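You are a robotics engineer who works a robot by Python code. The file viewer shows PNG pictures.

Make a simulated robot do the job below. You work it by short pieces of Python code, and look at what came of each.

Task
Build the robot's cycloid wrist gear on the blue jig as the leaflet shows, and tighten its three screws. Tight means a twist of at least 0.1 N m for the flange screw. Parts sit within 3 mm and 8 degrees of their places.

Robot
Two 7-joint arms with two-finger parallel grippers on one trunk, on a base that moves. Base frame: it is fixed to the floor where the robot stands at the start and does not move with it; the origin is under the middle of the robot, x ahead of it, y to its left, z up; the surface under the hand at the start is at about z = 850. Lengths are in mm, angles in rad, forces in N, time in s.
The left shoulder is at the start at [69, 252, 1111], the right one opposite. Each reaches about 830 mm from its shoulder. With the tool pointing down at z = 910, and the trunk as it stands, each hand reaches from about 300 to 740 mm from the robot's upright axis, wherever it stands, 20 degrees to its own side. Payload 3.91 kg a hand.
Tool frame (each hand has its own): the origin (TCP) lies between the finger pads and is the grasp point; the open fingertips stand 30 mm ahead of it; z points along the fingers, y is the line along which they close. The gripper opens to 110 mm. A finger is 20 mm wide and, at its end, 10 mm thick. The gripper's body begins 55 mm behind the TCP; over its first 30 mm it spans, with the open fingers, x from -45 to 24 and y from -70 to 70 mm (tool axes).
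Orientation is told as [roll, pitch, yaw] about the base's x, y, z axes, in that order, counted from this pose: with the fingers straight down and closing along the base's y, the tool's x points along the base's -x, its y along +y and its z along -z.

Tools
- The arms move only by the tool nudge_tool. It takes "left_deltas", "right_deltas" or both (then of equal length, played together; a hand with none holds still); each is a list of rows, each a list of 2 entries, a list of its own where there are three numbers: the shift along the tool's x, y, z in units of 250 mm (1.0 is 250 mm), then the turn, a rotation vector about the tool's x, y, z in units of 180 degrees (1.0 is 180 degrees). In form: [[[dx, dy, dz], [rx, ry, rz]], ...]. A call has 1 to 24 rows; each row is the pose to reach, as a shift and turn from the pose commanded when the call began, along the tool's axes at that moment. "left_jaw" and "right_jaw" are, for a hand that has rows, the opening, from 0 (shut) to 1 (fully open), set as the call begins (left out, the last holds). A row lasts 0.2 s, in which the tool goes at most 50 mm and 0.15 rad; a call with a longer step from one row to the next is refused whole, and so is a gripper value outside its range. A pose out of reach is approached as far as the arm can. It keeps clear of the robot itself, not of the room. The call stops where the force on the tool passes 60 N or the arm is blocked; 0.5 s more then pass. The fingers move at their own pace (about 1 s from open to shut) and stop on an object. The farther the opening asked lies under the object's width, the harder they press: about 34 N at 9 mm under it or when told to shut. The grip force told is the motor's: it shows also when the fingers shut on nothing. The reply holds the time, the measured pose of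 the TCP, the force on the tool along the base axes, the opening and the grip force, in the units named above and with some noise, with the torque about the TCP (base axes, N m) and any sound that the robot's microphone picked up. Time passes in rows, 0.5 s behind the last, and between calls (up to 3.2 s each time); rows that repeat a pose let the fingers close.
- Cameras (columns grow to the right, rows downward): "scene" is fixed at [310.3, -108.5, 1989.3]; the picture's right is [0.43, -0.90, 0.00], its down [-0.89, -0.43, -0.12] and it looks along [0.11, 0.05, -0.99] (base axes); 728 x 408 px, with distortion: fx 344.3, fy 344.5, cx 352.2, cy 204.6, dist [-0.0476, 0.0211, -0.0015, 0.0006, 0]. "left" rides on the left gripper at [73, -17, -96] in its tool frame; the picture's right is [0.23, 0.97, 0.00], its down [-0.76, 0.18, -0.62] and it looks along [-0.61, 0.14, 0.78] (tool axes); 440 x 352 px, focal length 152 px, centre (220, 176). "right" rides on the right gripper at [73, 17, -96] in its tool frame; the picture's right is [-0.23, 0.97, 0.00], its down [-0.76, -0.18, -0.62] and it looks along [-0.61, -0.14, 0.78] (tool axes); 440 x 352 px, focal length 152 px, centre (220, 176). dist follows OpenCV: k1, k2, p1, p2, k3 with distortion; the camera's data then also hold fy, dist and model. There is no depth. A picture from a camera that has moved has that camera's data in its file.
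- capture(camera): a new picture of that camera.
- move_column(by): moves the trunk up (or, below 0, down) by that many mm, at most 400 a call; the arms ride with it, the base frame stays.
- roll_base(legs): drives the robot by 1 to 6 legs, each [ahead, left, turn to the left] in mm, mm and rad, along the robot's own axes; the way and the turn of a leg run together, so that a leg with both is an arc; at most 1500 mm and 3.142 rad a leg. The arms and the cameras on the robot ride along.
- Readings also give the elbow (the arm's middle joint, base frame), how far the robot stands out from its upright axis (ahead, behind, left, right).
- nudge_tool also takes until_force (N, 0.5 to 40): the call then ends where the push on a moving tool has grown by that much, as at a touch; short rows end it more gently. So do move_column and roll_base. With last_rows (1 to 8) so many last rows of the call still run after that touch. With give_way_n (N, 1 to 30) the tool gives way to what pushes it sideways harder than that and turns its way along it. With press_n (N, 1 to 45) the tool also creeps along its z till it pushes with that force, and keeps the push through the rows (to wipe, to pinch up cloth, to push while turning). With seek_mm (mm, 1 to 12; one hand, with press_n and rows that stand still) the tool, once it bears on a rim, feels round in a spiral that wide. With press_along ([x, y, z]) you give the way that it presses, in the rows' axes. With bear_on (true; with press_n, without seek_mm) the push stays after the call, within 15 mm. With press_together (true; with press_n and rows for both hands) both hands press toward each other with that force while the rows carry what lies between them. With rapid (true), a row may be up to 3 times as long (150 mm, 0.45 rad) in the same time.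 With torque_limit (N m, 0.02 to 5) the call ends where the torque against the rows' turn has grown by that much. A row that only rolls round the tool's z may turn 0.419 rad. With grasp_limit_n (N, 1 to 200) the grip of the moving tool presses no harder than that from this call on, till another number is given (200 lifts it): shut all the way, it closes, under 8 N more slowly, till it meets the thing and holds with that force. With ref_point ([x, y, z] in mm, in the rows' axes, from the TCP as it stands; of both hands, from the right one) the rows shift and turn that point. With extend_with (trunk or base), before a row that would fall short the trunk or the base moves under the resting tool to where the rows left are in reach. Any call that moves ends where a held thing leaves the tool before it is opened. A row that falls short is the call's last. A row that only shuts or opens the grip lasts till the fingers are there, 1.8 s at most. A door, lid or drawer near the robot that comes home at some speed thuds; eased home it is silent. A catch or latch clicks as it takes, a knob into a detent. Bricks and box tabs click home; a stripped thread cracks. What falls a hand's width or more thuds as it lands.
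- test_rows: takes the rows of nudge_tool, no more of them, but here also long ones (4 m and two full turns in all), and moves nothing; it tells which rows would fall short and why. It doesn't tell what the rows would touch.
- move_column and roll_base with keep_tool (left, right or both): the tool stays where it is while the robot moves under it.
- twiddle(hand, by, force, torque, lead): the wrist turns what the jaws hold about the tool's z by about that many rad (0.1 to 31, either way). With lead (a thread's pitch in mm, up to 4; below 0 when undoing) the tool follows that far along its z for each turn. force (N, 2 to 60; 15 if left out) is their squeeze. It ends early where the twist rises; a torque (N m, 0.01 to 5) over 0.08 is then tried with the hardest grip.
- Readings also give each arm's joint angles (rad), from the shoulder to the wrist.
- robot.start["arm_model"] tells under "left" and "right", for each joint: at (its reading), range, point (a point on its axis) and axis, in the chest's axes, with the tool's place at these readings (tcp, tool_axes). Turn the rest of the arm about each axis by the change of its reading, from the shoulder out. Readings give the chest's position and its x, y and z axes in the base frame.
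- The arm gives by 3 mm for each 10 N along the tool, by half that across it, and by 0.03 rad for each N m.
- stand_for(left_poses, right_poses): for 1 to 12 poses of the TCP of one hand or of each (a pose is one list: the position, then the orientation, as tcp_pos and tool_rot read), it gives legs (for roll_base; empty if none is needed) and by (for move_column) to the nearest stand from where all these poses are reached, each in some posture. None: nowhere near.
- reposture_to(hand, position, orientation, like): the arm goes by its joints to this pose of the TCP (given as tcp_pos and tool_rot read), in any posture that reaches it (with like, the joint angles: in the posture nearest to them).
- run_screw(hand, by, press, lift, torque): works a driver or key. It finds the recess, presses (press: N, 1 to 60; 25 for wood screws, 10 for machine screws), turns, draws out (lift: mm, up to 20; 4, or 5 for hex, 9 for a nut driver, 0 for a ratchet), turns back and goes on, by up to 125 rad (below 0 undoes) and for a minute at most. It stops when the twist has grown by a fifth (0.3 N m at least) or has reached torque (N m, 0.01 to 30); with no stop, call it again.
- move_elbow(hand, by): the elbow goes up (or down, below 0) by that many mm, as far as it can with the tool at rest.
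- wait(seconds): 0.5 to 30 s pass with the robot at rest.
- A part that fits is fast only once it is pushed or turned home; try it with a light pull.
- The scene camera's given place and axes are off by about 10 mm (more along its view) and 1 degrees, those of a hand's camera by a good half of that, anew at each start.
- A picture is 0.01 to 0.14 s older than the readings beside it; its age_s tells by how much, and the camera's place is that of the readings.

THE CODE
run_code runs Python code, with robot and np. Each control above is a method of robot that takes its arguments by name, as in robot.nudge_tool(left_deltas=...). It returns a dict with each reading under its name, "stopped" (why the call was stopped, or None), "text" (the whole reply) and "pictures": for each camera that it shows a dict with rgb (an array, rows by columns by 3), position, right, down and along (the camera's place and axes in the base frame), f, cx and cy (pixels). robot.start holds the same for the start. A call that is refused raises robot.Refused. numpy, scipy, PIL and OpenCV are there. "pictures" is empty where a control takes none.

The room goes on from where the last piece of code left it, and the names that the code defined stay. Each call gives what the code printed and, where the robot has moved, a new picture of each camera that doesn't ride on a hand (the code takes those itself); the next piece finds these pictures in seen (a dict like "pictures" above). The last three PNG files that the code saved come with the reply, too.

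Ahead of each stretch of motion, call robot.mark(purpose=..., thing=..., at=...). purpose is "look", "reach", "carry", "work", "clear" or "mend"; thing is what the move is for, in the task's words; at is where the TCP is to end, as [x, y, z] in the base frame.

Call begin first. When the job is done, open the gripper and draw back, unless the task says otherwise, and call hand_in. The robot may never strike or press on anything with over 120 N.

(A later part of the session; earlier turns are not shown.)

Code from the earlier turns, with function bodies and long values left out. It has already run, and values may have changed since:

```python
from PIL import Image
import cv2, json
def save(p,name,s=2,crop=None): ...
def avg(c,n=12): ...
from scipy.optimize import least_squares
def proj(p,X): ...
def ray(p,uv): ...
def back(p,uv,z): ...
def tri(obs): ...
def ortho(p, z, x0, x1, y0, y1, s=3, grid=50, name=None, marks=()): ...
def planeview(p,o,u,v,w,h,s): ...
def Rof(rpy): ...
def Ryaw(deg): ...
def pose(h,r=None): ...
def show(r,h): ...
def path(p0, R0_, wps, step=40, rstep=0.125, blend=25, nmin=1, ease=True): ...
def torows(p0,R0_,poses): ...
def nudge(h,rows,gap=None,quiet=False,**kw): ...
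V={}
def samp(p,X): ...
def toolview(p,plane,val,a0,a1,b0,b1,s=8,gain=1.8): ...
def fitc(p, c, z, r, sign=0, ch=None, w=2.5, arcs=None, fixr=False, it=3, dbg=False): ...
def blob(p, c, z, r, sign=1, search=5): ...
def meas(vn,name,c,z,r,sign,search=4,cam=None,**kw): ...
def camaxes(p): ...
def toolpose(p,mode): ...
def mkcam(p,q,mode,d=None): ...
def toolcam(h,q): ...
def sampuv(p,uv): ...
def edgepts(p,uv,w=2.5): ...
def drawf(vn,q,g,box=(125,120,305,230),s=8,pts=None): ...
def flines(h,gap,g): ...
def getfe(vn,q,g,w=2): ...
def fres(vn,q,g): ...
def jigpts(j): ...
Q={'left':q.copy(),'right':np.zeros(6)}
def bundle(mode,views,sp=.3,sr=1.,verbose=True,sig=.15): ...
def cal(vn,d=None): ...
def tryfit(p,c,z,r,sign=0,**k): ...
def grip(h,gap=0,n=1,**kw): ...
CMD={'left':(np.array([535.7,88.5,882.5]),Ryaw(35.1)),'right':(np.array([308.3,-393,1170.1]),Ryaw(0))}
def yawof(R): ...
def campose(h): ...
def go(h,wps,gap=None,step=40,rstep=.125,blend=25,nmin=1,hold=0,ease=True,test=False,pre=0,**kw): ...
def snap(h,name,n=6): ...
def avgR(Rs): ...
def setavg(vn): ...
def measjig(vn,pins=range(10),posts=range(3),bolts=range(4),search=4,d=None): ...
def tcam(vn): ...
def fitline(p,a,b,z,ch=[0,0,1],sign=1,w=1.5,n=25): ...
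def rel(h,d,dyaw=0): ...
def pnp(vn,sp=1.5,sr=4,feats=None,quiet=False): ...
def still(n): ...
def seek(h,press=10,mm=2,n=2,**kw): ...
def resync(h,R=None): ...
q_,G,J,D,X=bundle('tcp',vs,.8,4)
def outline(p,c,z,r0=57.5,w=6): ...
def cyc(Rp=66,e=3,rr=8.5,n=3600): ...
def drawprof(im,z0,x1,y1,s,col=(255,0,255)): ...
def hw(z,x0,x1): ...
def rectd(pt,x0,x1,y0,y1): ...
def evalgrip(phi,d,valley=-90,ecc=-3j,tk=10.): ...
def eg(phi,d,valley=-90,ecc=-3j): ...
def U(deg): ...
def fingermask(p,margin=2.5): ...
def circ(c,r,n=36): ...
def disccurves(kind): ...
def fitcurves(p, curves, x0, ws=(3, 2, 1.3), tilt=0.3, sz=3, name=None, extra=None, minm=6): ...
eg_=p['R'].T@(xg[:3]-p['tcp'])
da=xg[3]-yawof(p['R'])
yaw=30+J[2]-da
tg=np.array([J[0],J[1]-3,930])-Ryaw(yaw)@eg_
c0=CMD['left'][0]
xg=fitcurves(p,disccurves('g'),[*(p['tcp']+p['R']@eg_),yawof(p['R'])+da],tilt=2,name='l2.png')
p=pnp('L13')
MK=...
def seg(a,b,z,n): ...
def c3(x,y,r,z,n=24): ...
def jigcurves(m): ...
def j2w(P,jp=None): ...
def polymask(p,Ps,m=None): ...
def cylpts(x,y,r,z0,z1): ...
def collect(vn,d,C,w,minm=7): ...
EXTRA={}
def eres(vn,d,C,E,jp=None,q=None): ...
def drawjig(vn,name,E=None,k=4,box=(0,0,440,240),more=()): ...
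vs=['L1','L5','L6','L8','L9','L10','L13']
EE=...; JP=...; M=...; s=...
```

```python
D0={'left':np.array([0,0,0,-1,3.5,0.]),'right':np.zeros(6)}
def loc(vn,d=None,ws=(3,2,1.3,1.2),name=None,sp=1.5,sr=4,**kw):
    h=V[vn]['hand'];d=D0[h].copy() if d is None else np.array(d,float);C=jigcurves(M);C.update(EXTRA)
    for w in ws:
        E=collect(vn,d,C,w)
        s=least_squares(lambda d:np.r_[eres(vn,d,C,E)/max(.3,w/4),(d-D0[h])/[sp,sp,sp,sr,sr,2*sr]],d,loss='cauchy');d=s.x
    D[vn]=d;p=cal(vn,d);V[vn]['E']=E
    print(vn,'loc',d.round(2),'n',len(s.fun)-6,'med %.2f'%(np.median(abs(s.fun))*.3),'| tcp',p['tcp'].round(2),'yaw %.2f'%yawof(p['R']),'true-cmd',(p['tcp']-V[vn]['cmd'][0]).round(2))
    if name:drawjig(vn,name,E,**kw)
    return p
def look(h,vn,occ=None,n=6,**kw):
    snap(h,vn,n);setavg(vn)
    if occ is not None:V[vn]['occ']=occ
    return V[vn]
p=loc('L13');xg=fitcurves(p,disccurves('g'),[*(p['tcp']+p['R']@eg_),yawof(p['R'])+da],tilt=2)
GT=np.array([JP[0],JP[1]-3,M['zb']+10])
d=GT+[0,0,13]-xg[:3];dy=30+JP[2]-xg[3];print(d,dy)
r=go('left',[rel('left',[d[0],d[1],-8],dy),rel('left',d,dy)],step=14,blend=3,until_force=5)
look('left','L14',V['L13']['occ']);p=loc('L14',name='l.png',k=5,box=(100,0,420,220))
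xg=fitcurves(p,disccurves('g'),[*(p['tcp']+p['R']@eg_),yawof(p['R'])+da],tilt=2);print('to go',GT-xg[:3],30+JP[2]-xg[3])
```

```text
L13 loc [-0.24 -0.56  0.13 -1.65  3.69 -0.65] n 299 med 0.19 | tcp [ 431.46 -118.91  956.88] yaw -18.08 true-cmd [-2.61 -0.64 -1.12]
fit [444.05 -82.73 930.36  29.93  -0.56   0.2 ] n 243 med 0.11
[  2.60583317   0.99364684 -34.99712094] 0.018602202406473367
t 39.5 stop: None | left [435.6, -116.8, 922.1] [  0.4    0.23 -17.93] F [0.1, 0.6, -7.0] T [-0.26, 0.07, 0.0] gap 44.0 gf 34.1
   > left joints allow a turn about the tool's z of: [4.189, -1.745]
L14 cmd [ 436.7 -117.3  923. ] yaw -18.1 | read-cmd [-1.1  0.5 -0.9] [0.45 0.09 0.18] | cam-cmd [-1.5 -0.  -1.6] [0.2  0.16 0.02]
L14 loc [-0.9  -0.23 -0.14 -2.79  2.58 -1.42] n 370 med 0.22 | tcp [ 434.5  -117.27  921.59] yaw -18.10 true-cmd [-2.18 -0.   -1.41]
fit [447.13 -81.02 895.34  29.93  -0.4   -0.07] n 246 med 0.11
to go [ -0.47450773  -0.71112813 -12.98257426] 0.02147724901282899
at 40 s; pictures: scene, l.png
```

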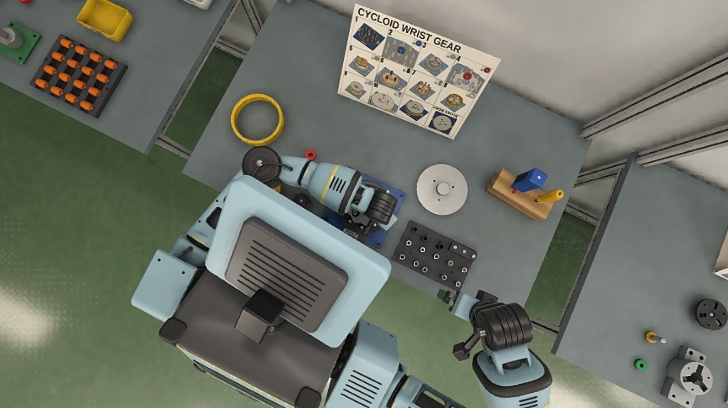

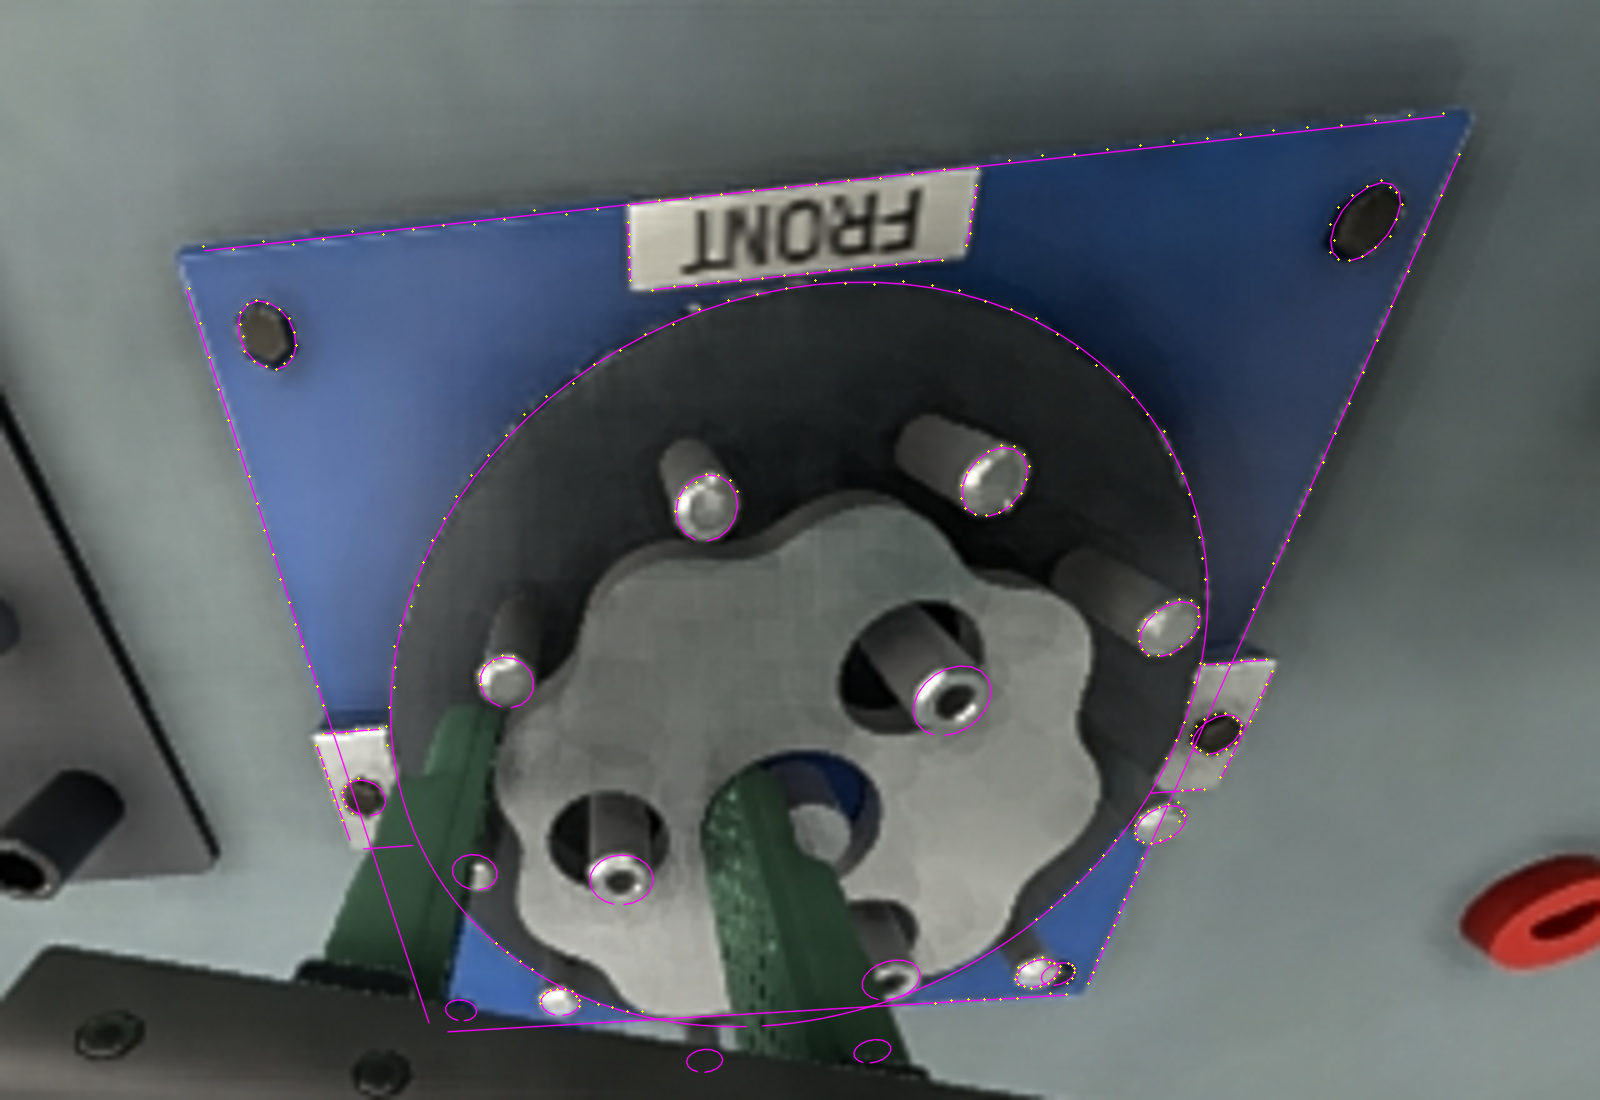

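```python
robot.mark(purpose='work',thing='grey disc',at=[434,-118,912])
r=go('left',[rel('left',[-.45,-.65,-1]),rel('left',[-.45,-.65,-12])],step=2.5,blend=0,until_force=6)
look('left','L15',V['L13']['occ']);p=loc('L15',name='l.png',k=5,box=(100,0,420,220))
xg=fitcurves(p,disccurves('g'),[*(p['tcp']+p['R']@eg_),yawof(p['R'])+da],tilt=2);print('to go',GT-xg[:3],30+JP[2]-xg[3])
```

```text
t 40.6 stop: stopped in row 3 (left hand): the force on the tool changed by as much as was asked; the commanded pose now lies on the row's line, as far along as the tool got | left [433.4, -118.3, 923.1] [  0.4    0.29 -17.99] F [-0.2, -0.5, -5.4] T [-0.21, 0.07, -0.01] gap 44.0 gf 34.5
   > left joints allow a turn about the tool's z of: [4.189, -1.745]
   > stopped in row 3 (left hand): the force on the tool changed by as much as was asked; the commanded pose now lies on the row's line, as far along as the tool got
   resync [ 433.9 -118.3  922.1]
L15 cmd [ 433.9 -118.3  922.1] yaw -18.1 | read-cmd [-0.5  0.   1. ] [ 0.04 -0.01  0.1 ] | cam-cmd [ 0.5 -0.  -1. ] [-0.04  0.01 -0.1 ]
L15 loc [ 0.24  0.09 -0.46 -2.91  3.04 -0.68] n 364 med 0.22 | tcp [ 434.13 -118.25  921.66] yaw -18.14 true-cmd [ 0.24  0.09 -0.46]
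fit [446.78 -81.95 895.45  29.89  -0.33  -0.06] n 246 med 0.10
to go [ -0.12711875   0.21338551 -13.09327454] 0.0611161156350164
at 41 s; pictures: scene, l.png
```

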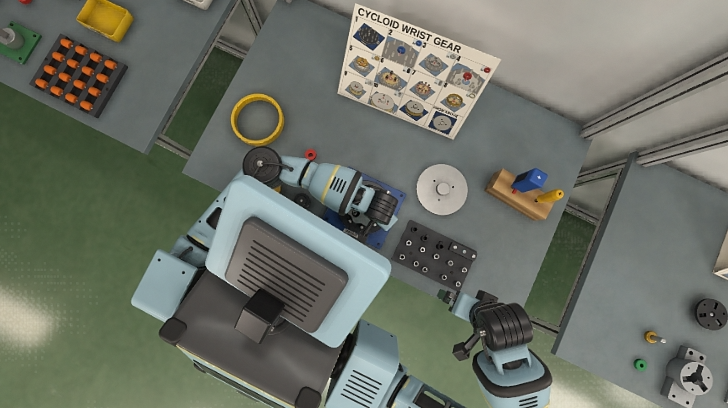

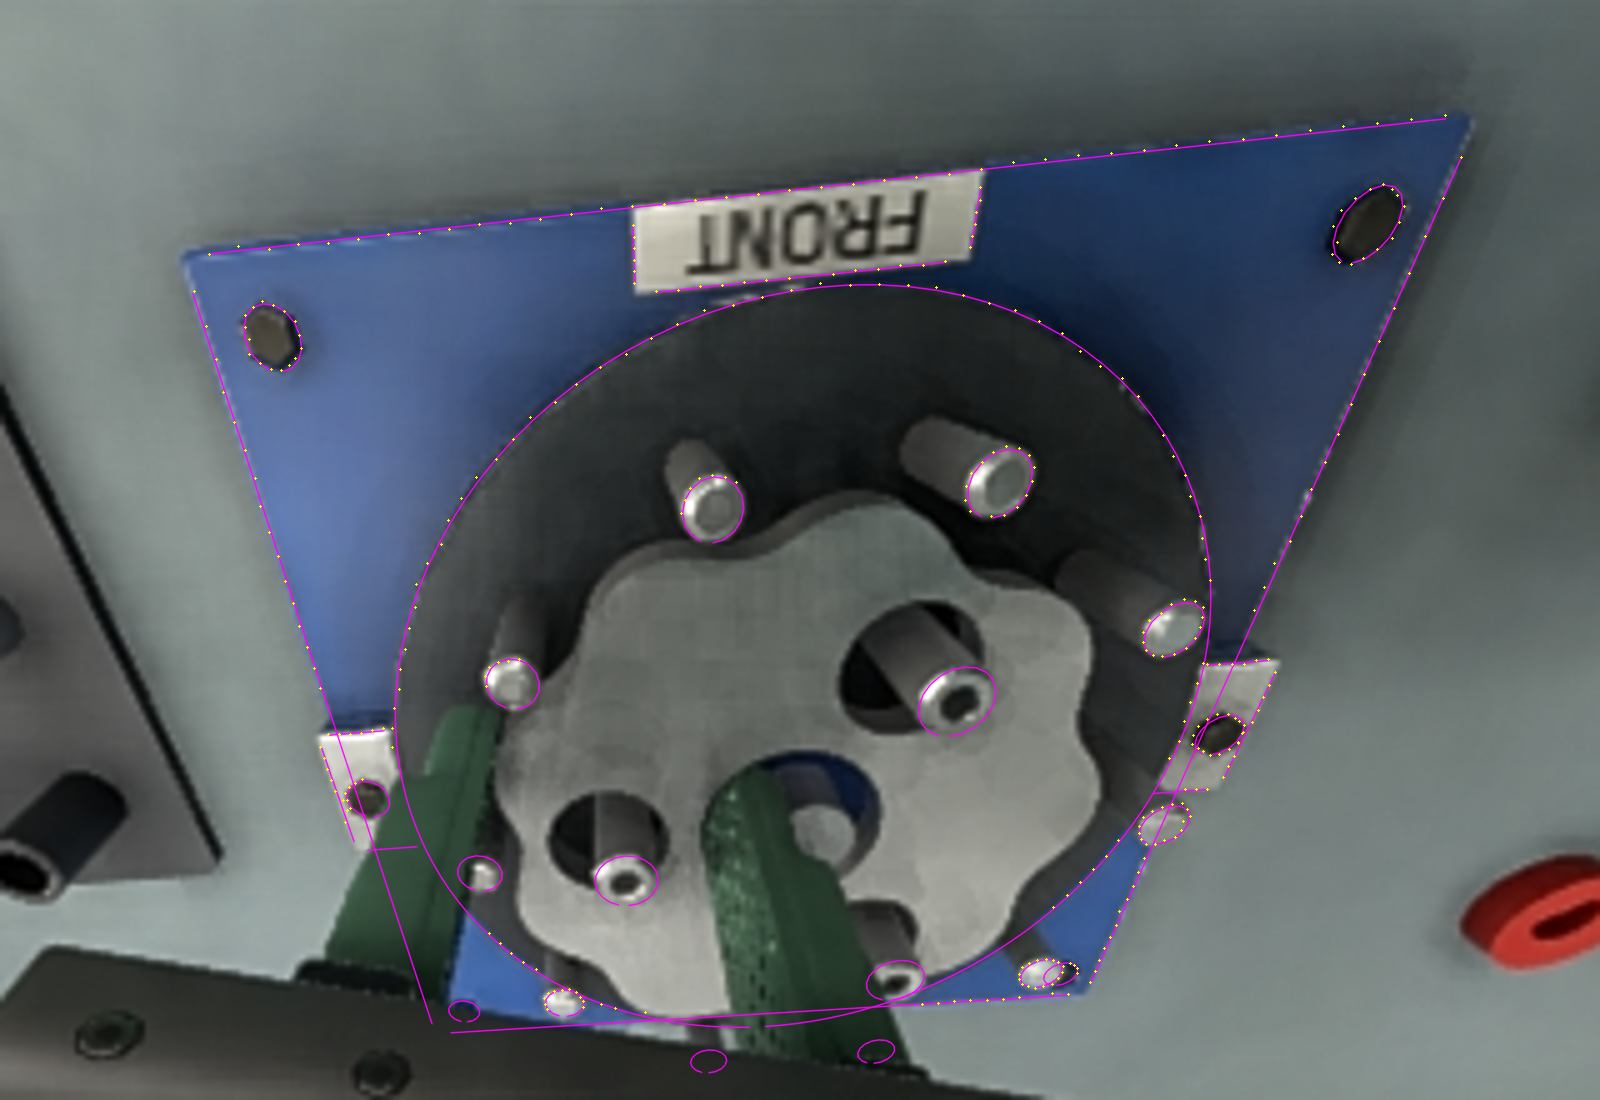

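```python
r=seek('left',8,1.5)
look('left','L16',V['L13']['occ']);p=loc('L16',name='l.png',k=5,box=(100,0,420,220))
xg=fitcurves(p,disccurves('g'),[*(p['tcp']+p['R']@eg_),yawof(p['R'])+da],tilt=2);print('to go',GT-xg[:3],30+JP[2]-xg[3],(p['R'].T@(xg[:3]-p['tcp'])).round(2))
```

```text
t 44.2 stop: stopped in row 2 (left hand): it sank and bears again, or is held from two sides; the commanded pose is now the measured one | left [433.9, -119.1, 916.8] [  1.66   0.11 -18.39] F [-0.3, -0.5, -3.8] T [-0.25, 0.1, 0.0] gap 44.0 gf 33.6
   > left joints allow a turn about the tool's z of: [4.189, -1.745]
   > the left tool went since the first touch: [-1.4, -0.7, -5.5]
   > stopped in row 2 (left hand): it sank and bears again, or is held from two sides; the commanded pose is now the measured one
   resync [ 433.3 -119.3  916.3]
L16 cmd [ 433.3 -119.3  916.3] yaw -18.5 | read-cmd [0.6 0.2 0.5] [0.05 0.07 0.11] | cam-cmd [-0.6 -0.2 -0.5] [-0.05 -0.07 -0.11]
L16 loc [-0.63 -0.01 -0.45  1.54  0.47 -1.6 ] n 342 med 0.22 | tcp [ 432.65 -119.29  915.89] yaw -18.59 true-cmd [-0.63 -0.01 -0.45]
fit [445.93 -82.51 890.78  29.38   1.16  -0.78] n 243 med 0.12
to go [ 0.72426616  0.77455964 -8.41646006] 0.5763272943447078 [-0.9  38.33 26.27]
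at 44 s; pictures: scene, l.png
```

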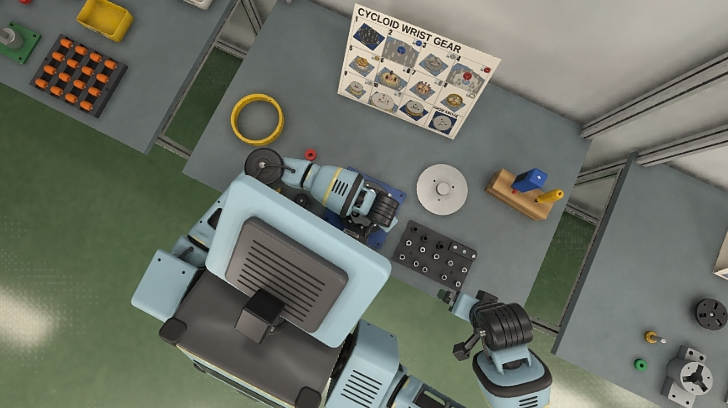

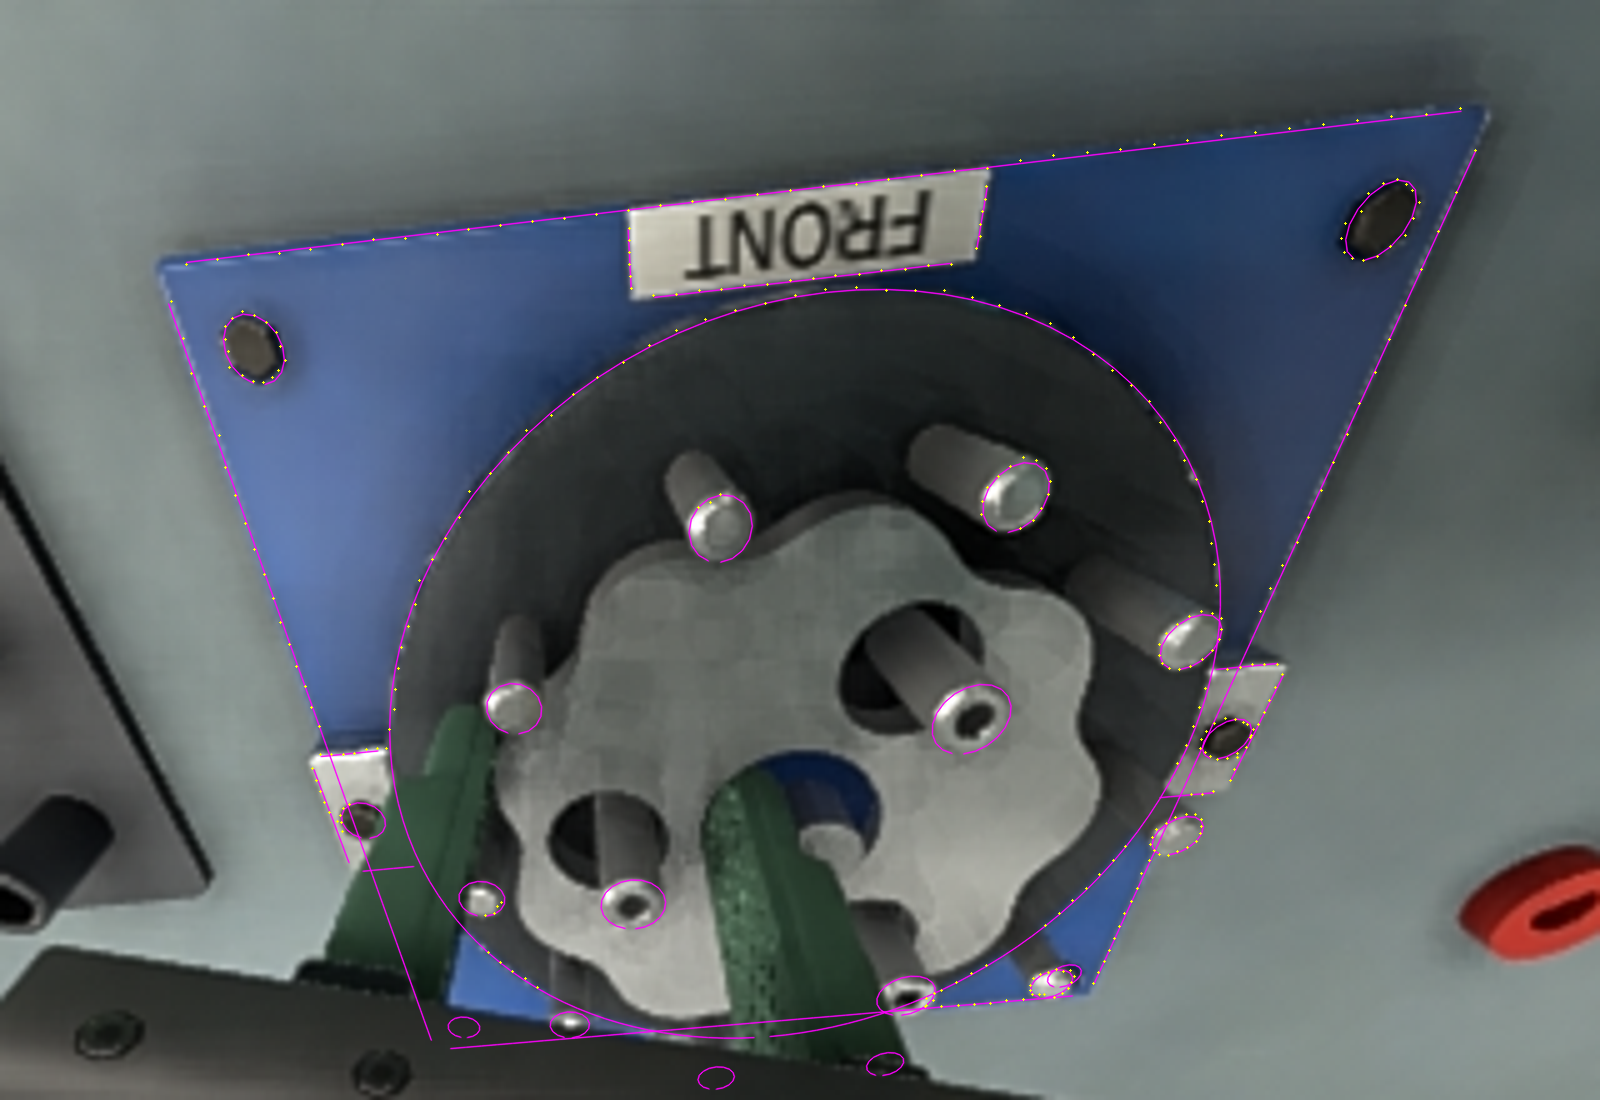

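```python
robot.mark(purpose='clear',thing='grey disc',at=[433,-119,962])
c0=CMD['left'][0]
r=go('left',[(c0+[0,0,46],-18.5)],gap=48,step=22,pre=2)
look('left','L17');V['L17']['wocc']=[];p=loc('L17',name='l.png',k=5,box=(100,0,420,220))
for z in(883,886):xg=fitcurves(p,disccurves('g'),[*GT[:2],z,29.5],tilt=2,name='l2.png')
for z in(882,884,886):tryfit(p,GT,z,17.9,-1,ch=[-1,0,1],w=2)
```

```text
t 46.3 stop: None | left [432.7, -118.2, 960.8] [  0.11   0.06 -18.56] F [0.8, -0.3, 0.2] T [-0.01, -0.01, 0.0] gap 48.0 gf 0.0
   > left joints allow a turn about the tool's z of: [4.189, -1.745]
L17 cmd [ 433.3 -119.3  962.3] yaw -18.5 | read-cmd [-0.6  1.1 -1.5] [ 0.13  0.02 -0.06] | cam-cmd [-0.4  0.  -1.6] [-0.04  0.14 -0.11]
L17 loc [-0.01 -0.67  0.4  -1.09  2.65  0.51] n 519 med 0.21 | tcp [ 432.78 -119.39  961.16] yaw -18.56 true-cmd [-0.5  -0.11 -1.18]
fit [446.04 -82.04 884.85  29.45  -0.14  -0.15] n 279 med 0.11
fit [446.04 -82.04 884.86  29.45  -0.14  -0.14] n 279 med 0.11
(array([447.42, -81.5 , 882.  ]), np.float64(18.03), np.float64(0.05), 56)
(array([446.45, -81.86, 884.  ]), np.float64(17.85), np.float64(0.04), 56)
(array([445.48, -82.2 , 886.  ]), np.float64(17.68), np.float64(0.05), 56)
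at 46 s; pictures: scene, l.png, l2.png
```

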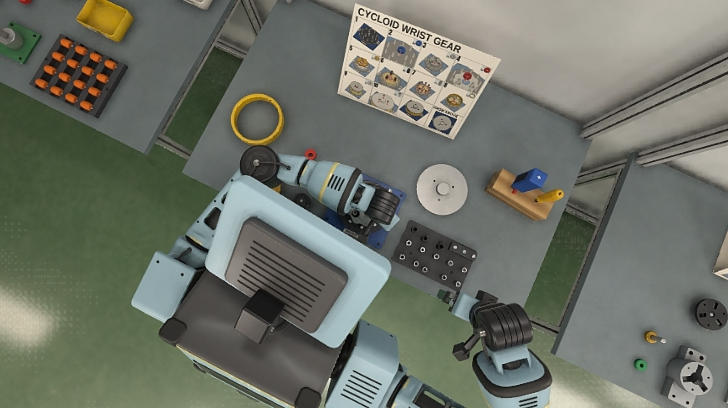

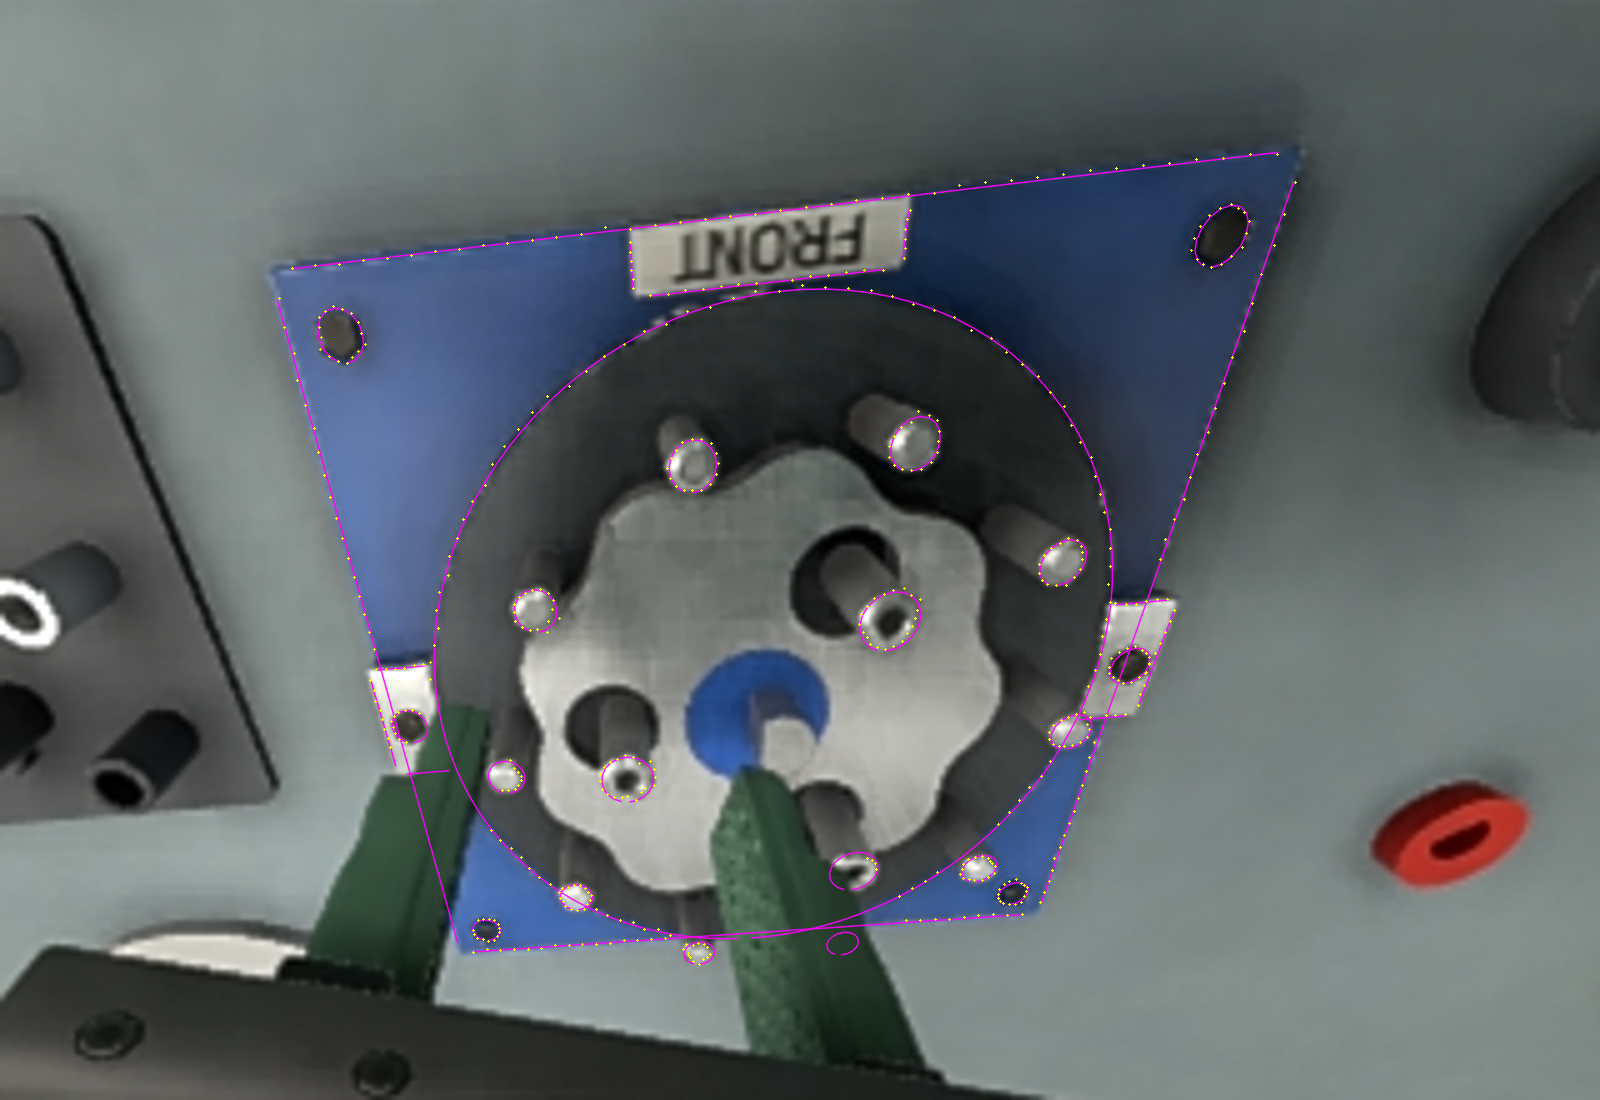

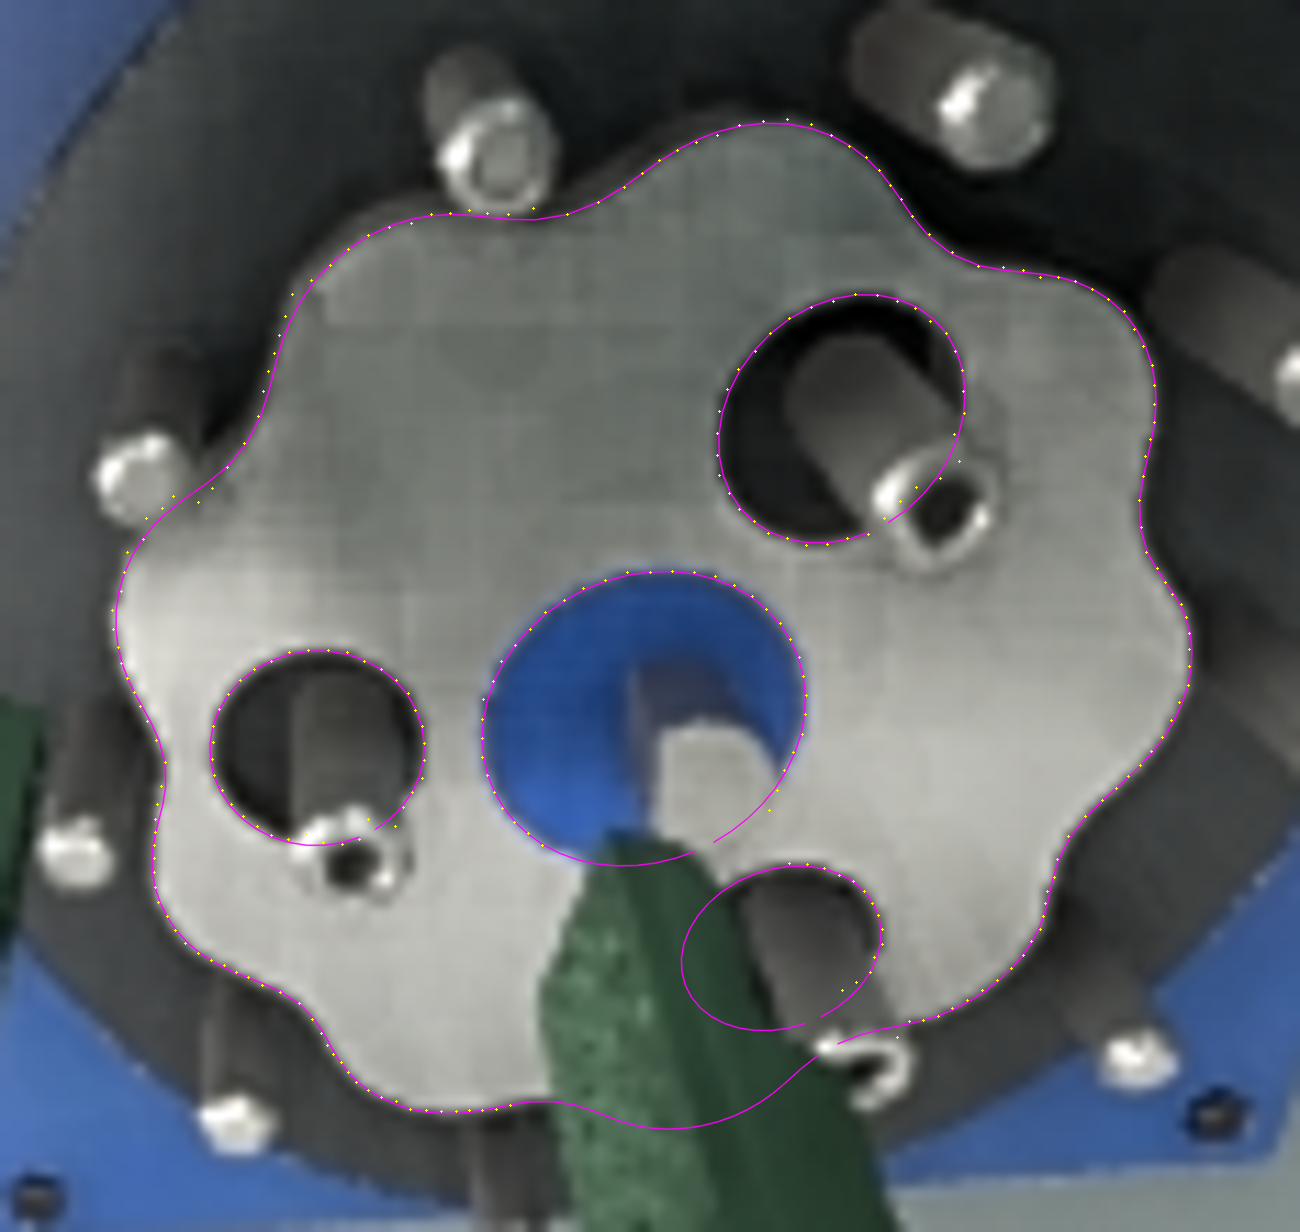

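```python
ims=[]
for v in('L5','L9','L13','L17'):
    p=cal(v,D[v]);f=tryfit(p,(528,157),860,17.9,0,w=4,arcs=[(-30,140)]);ims.append(np.clip(ortho(p,860,500,555,130,185,12,grid=10)*1.5,0,255).astype(np.uint8))
Image.fromarray(np.vstack([np.hstack(ims[:2]),np.hstack(ims[2:])])).save('l.png')
```

```text
(array([525.55, 154.11, 860.  ]), np.float64(17.81), np.float64(0.06), 35)
(array([525.3 , 153.61, 860.  ]), np.float64(17.81), np.float64(0.09), 35)
(array([525.25, 153.66, 860.  ]), np.float64(17.67), np.float64(0.09), 35)
(array([525.14, 153.52, 860.  ]), np.float64(17.47), np.float64(0.07), 35)
at 46 s; pictures: l.png
```

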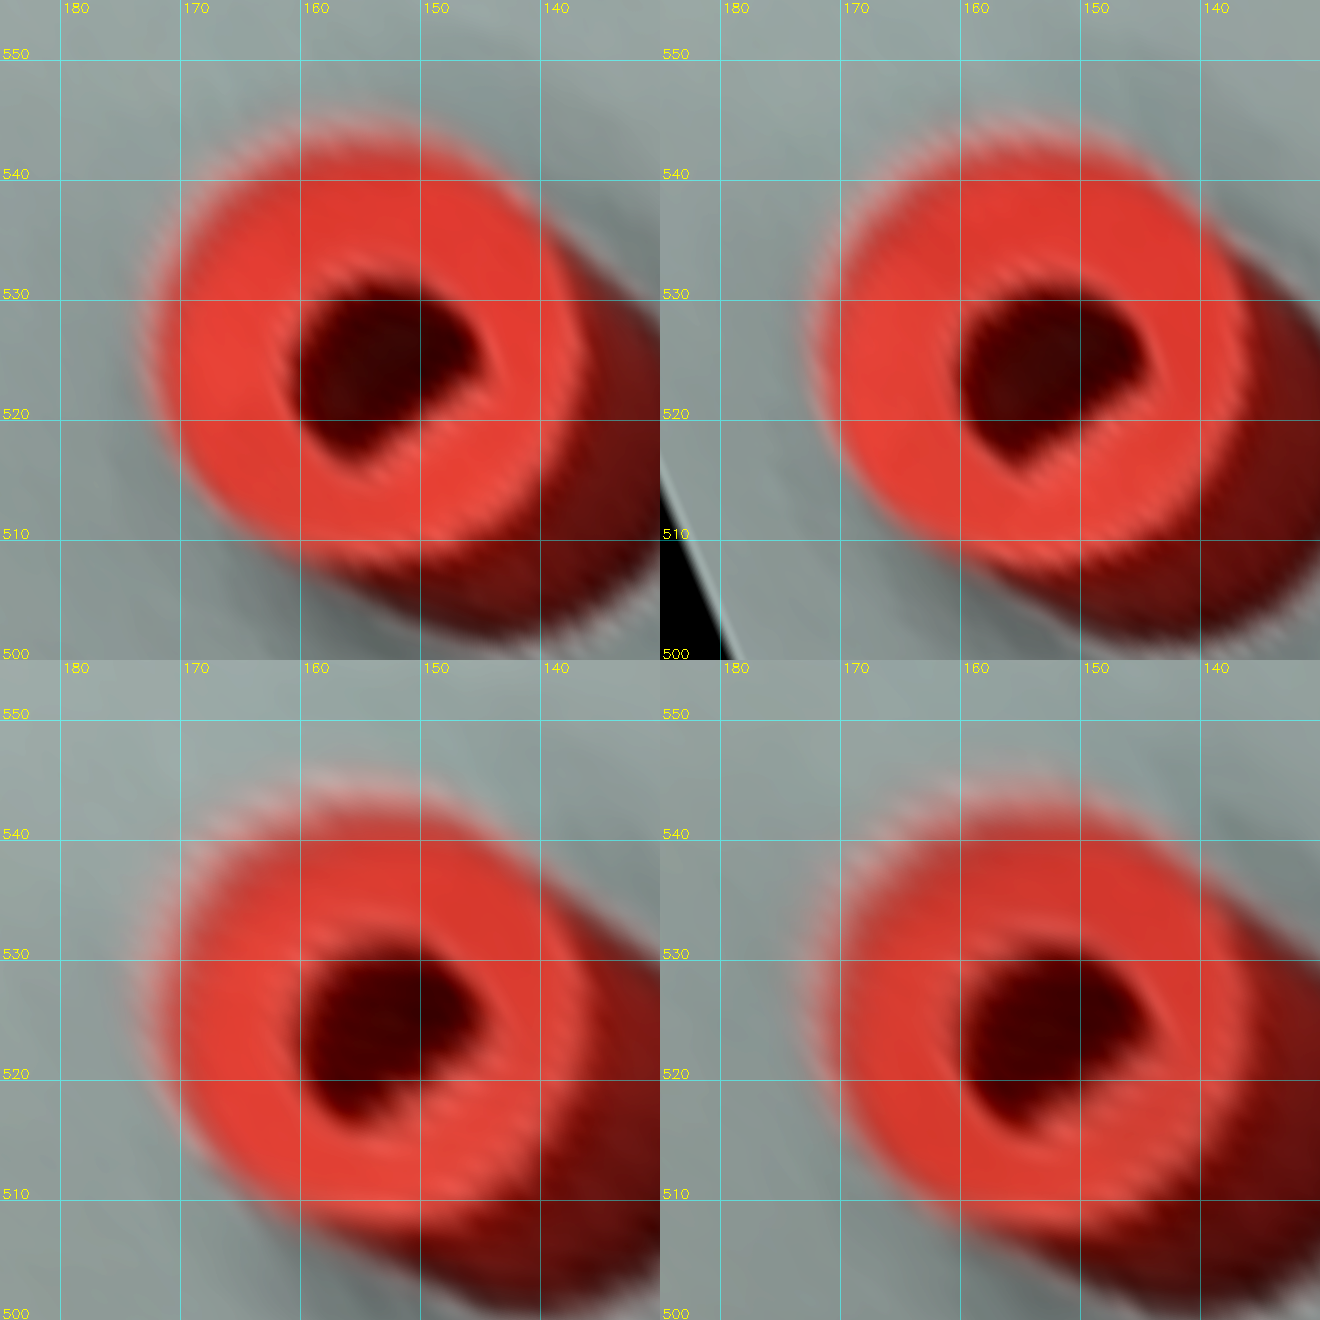

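```python
robot.mark(purpose='reach',thing='red cam',at=[525.3,153.7,883])
r=go('left',[([505,70,958],-22),([525.5,153.7,912],-24)],blend=40)
look('left','L18');p=cal('L18',D0['left']);f=tryfit(p,(525.3,153.7),860,17.8,0,w=3);print(p['tcp'])
ortho(p,860,500,555,130,185,18,grid=10,name='l.png',marks=[(*f['c'][:2],f['r'])]);save(V['L18'],'l2.png',3)
```

```text
t 48.5 stop: None | left [527.2, 155.5, 910.5] [ -0.4    0.   -23.72] F [0.4, -0.5, -0.7] T [-0.01, 0.0, 0.01] gap 48.0 gf 0.0
   > left joints allow a turn about the tool's z of: [3.665, -2.269]
L18 cmd [525.5 153.7 912. ] yaw -24.0 | read-cmd [ 1.7  1.8 -1.5] [-0.37  0.16  0.28] | cam-cmd [ 1.8  1.3 -0.4] [-0.42  0.04  0.29]
(array([526.18, 157.47, 860.  ]), np.float64(17.69), np.float64(0.07), 72)
[527.25399382 155.25049327 911.02697955]
at 48 s; pictures: scene, l.png, l2.png
```

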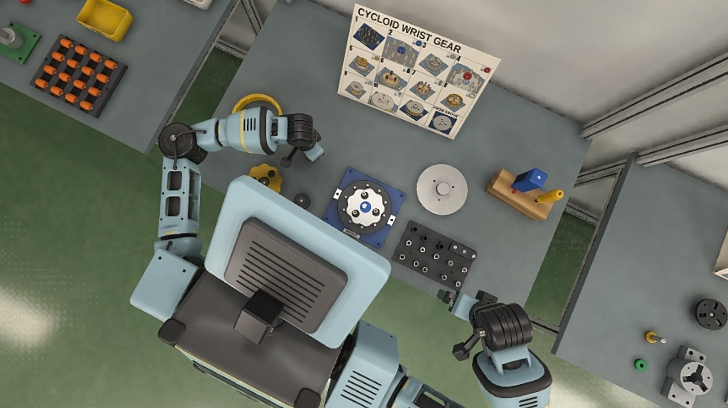

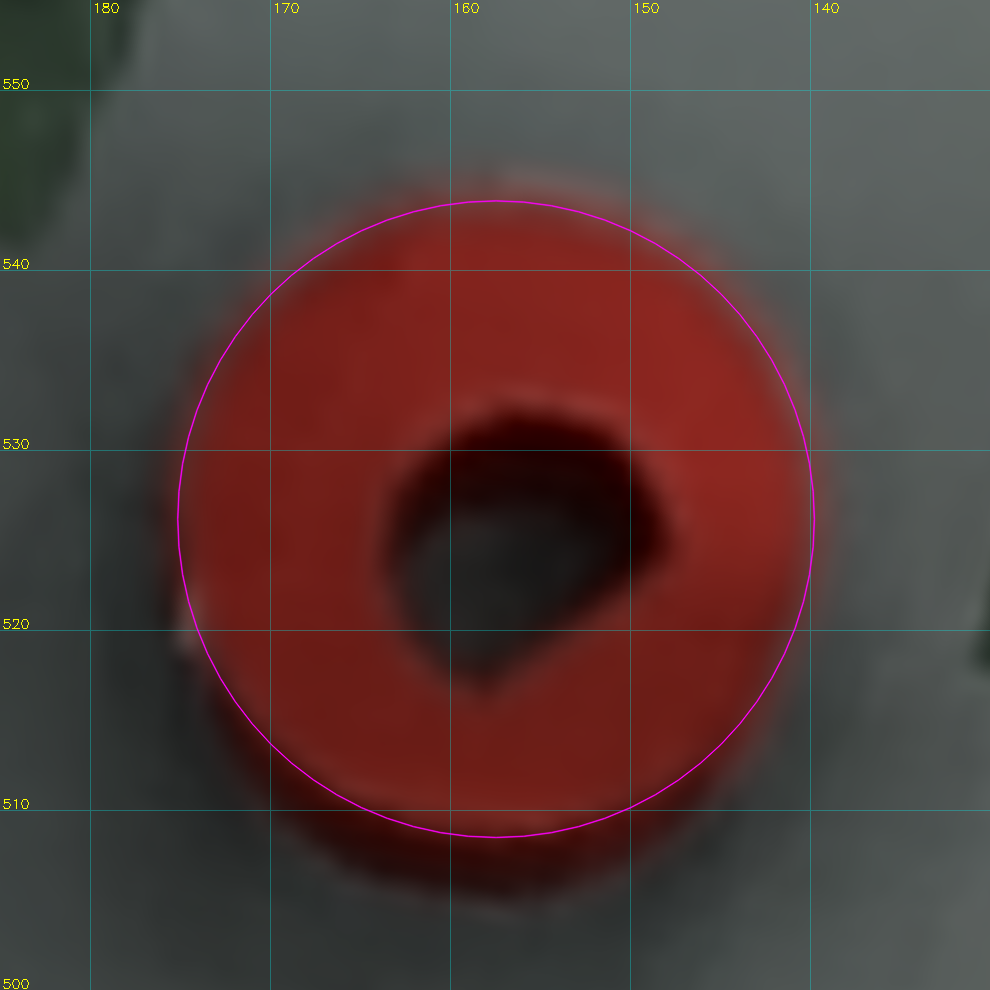

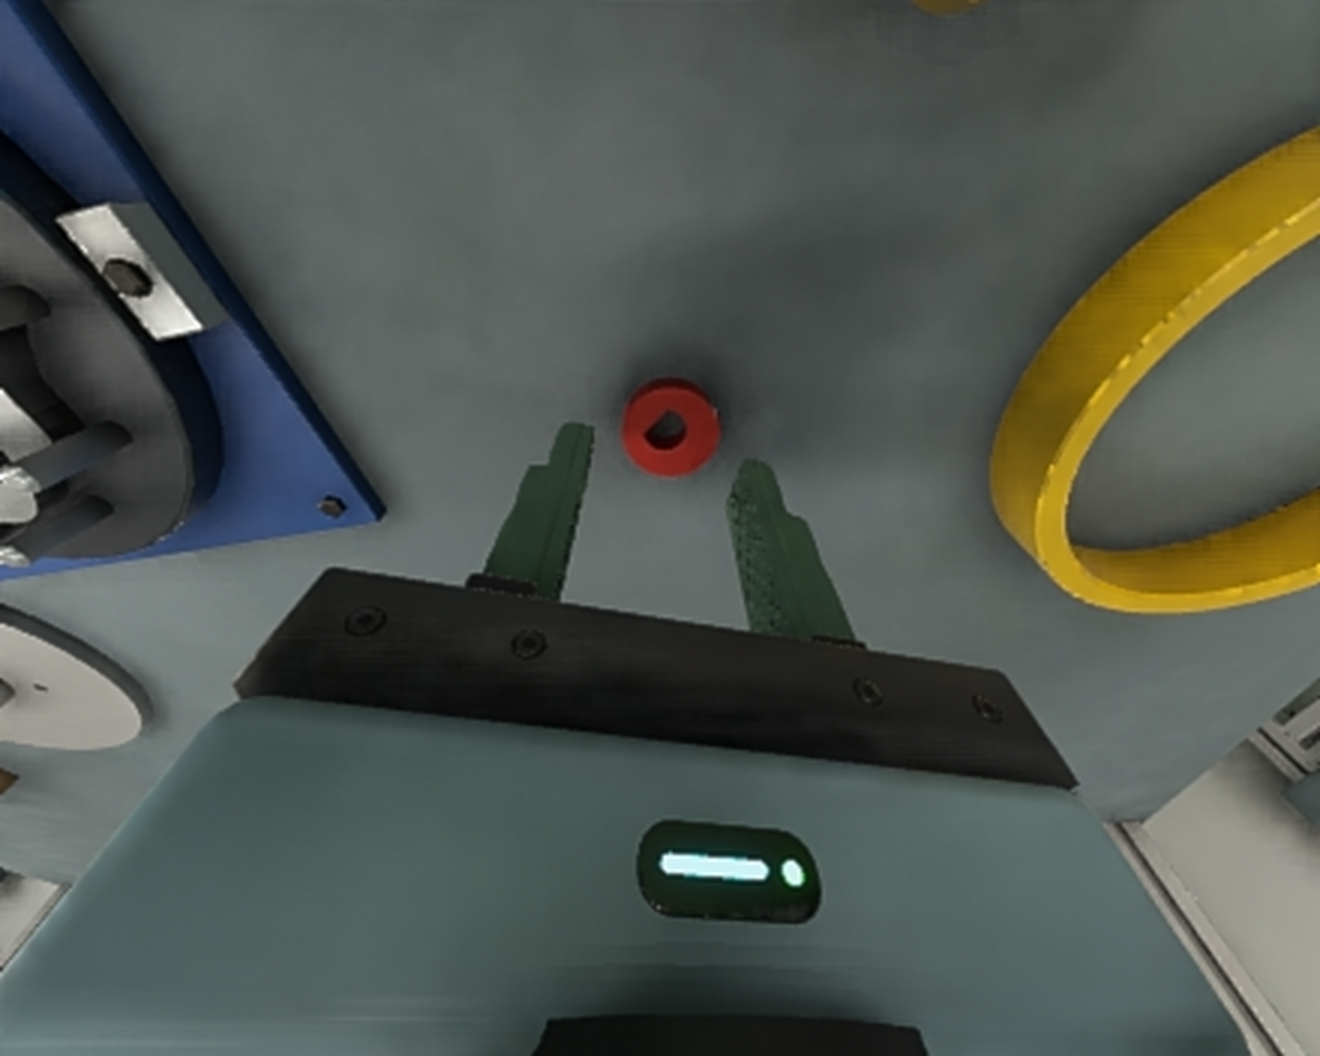

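```python
r=go('left',[rel('left',[-.5,2.5,-28.3])],step=16,until_force=8)
r=grip('left')
look('left','L19');p=cal('L19',D0['left']);zt=p['tcp'][2]-23
f=tryfit(p,p['tcp'],zt,17.8,0,w=2.5);print('cam in tool',p['R'].T@(f['c']-p['tcp']))
Image.fromarray(toolview(p,'z',23,-25,25,-25,30,18,1.8)).save('l.png')
```

```text
t 50.0 stop: None | left [525.1, 157.9, 883.8] [ -0.23   0.06 -23.78] F [-0.5, 0.4, 0.9] T [0.01, -0.02, 0.02] gap 48.0 gf 0.1
   > left joints allow a turn about the tool's z of: [3.665, -2.269]
t 50.6 stop: None | left [524.9, 157.8, 883.9] [ -0.4    0.   -24.06] F [-0.6, 0.3, -0.2] T [0.0, 0.01, -0.01] gap 35.0 gf 34.0
   > left joints allow a turn about the tool's z of: [3.665, -2.269]
L19 cmd [525.  156.2 883.7] yaw -24.0 | read-cmd [-0.1  1.6  0.2] [-0.37  0.16 -0.06] | cam-cmd [ 1.2  0.8 -0.7] [-0.34  0.09  0.  ]
(array([525.89, 156.77, 860.44]), np.float64(17.67), np.float64(0.1), 72)
cam in tool [-0.62848586 -0.21159491 23.00141272]
at 51 s; pictures: scene, l.png
```

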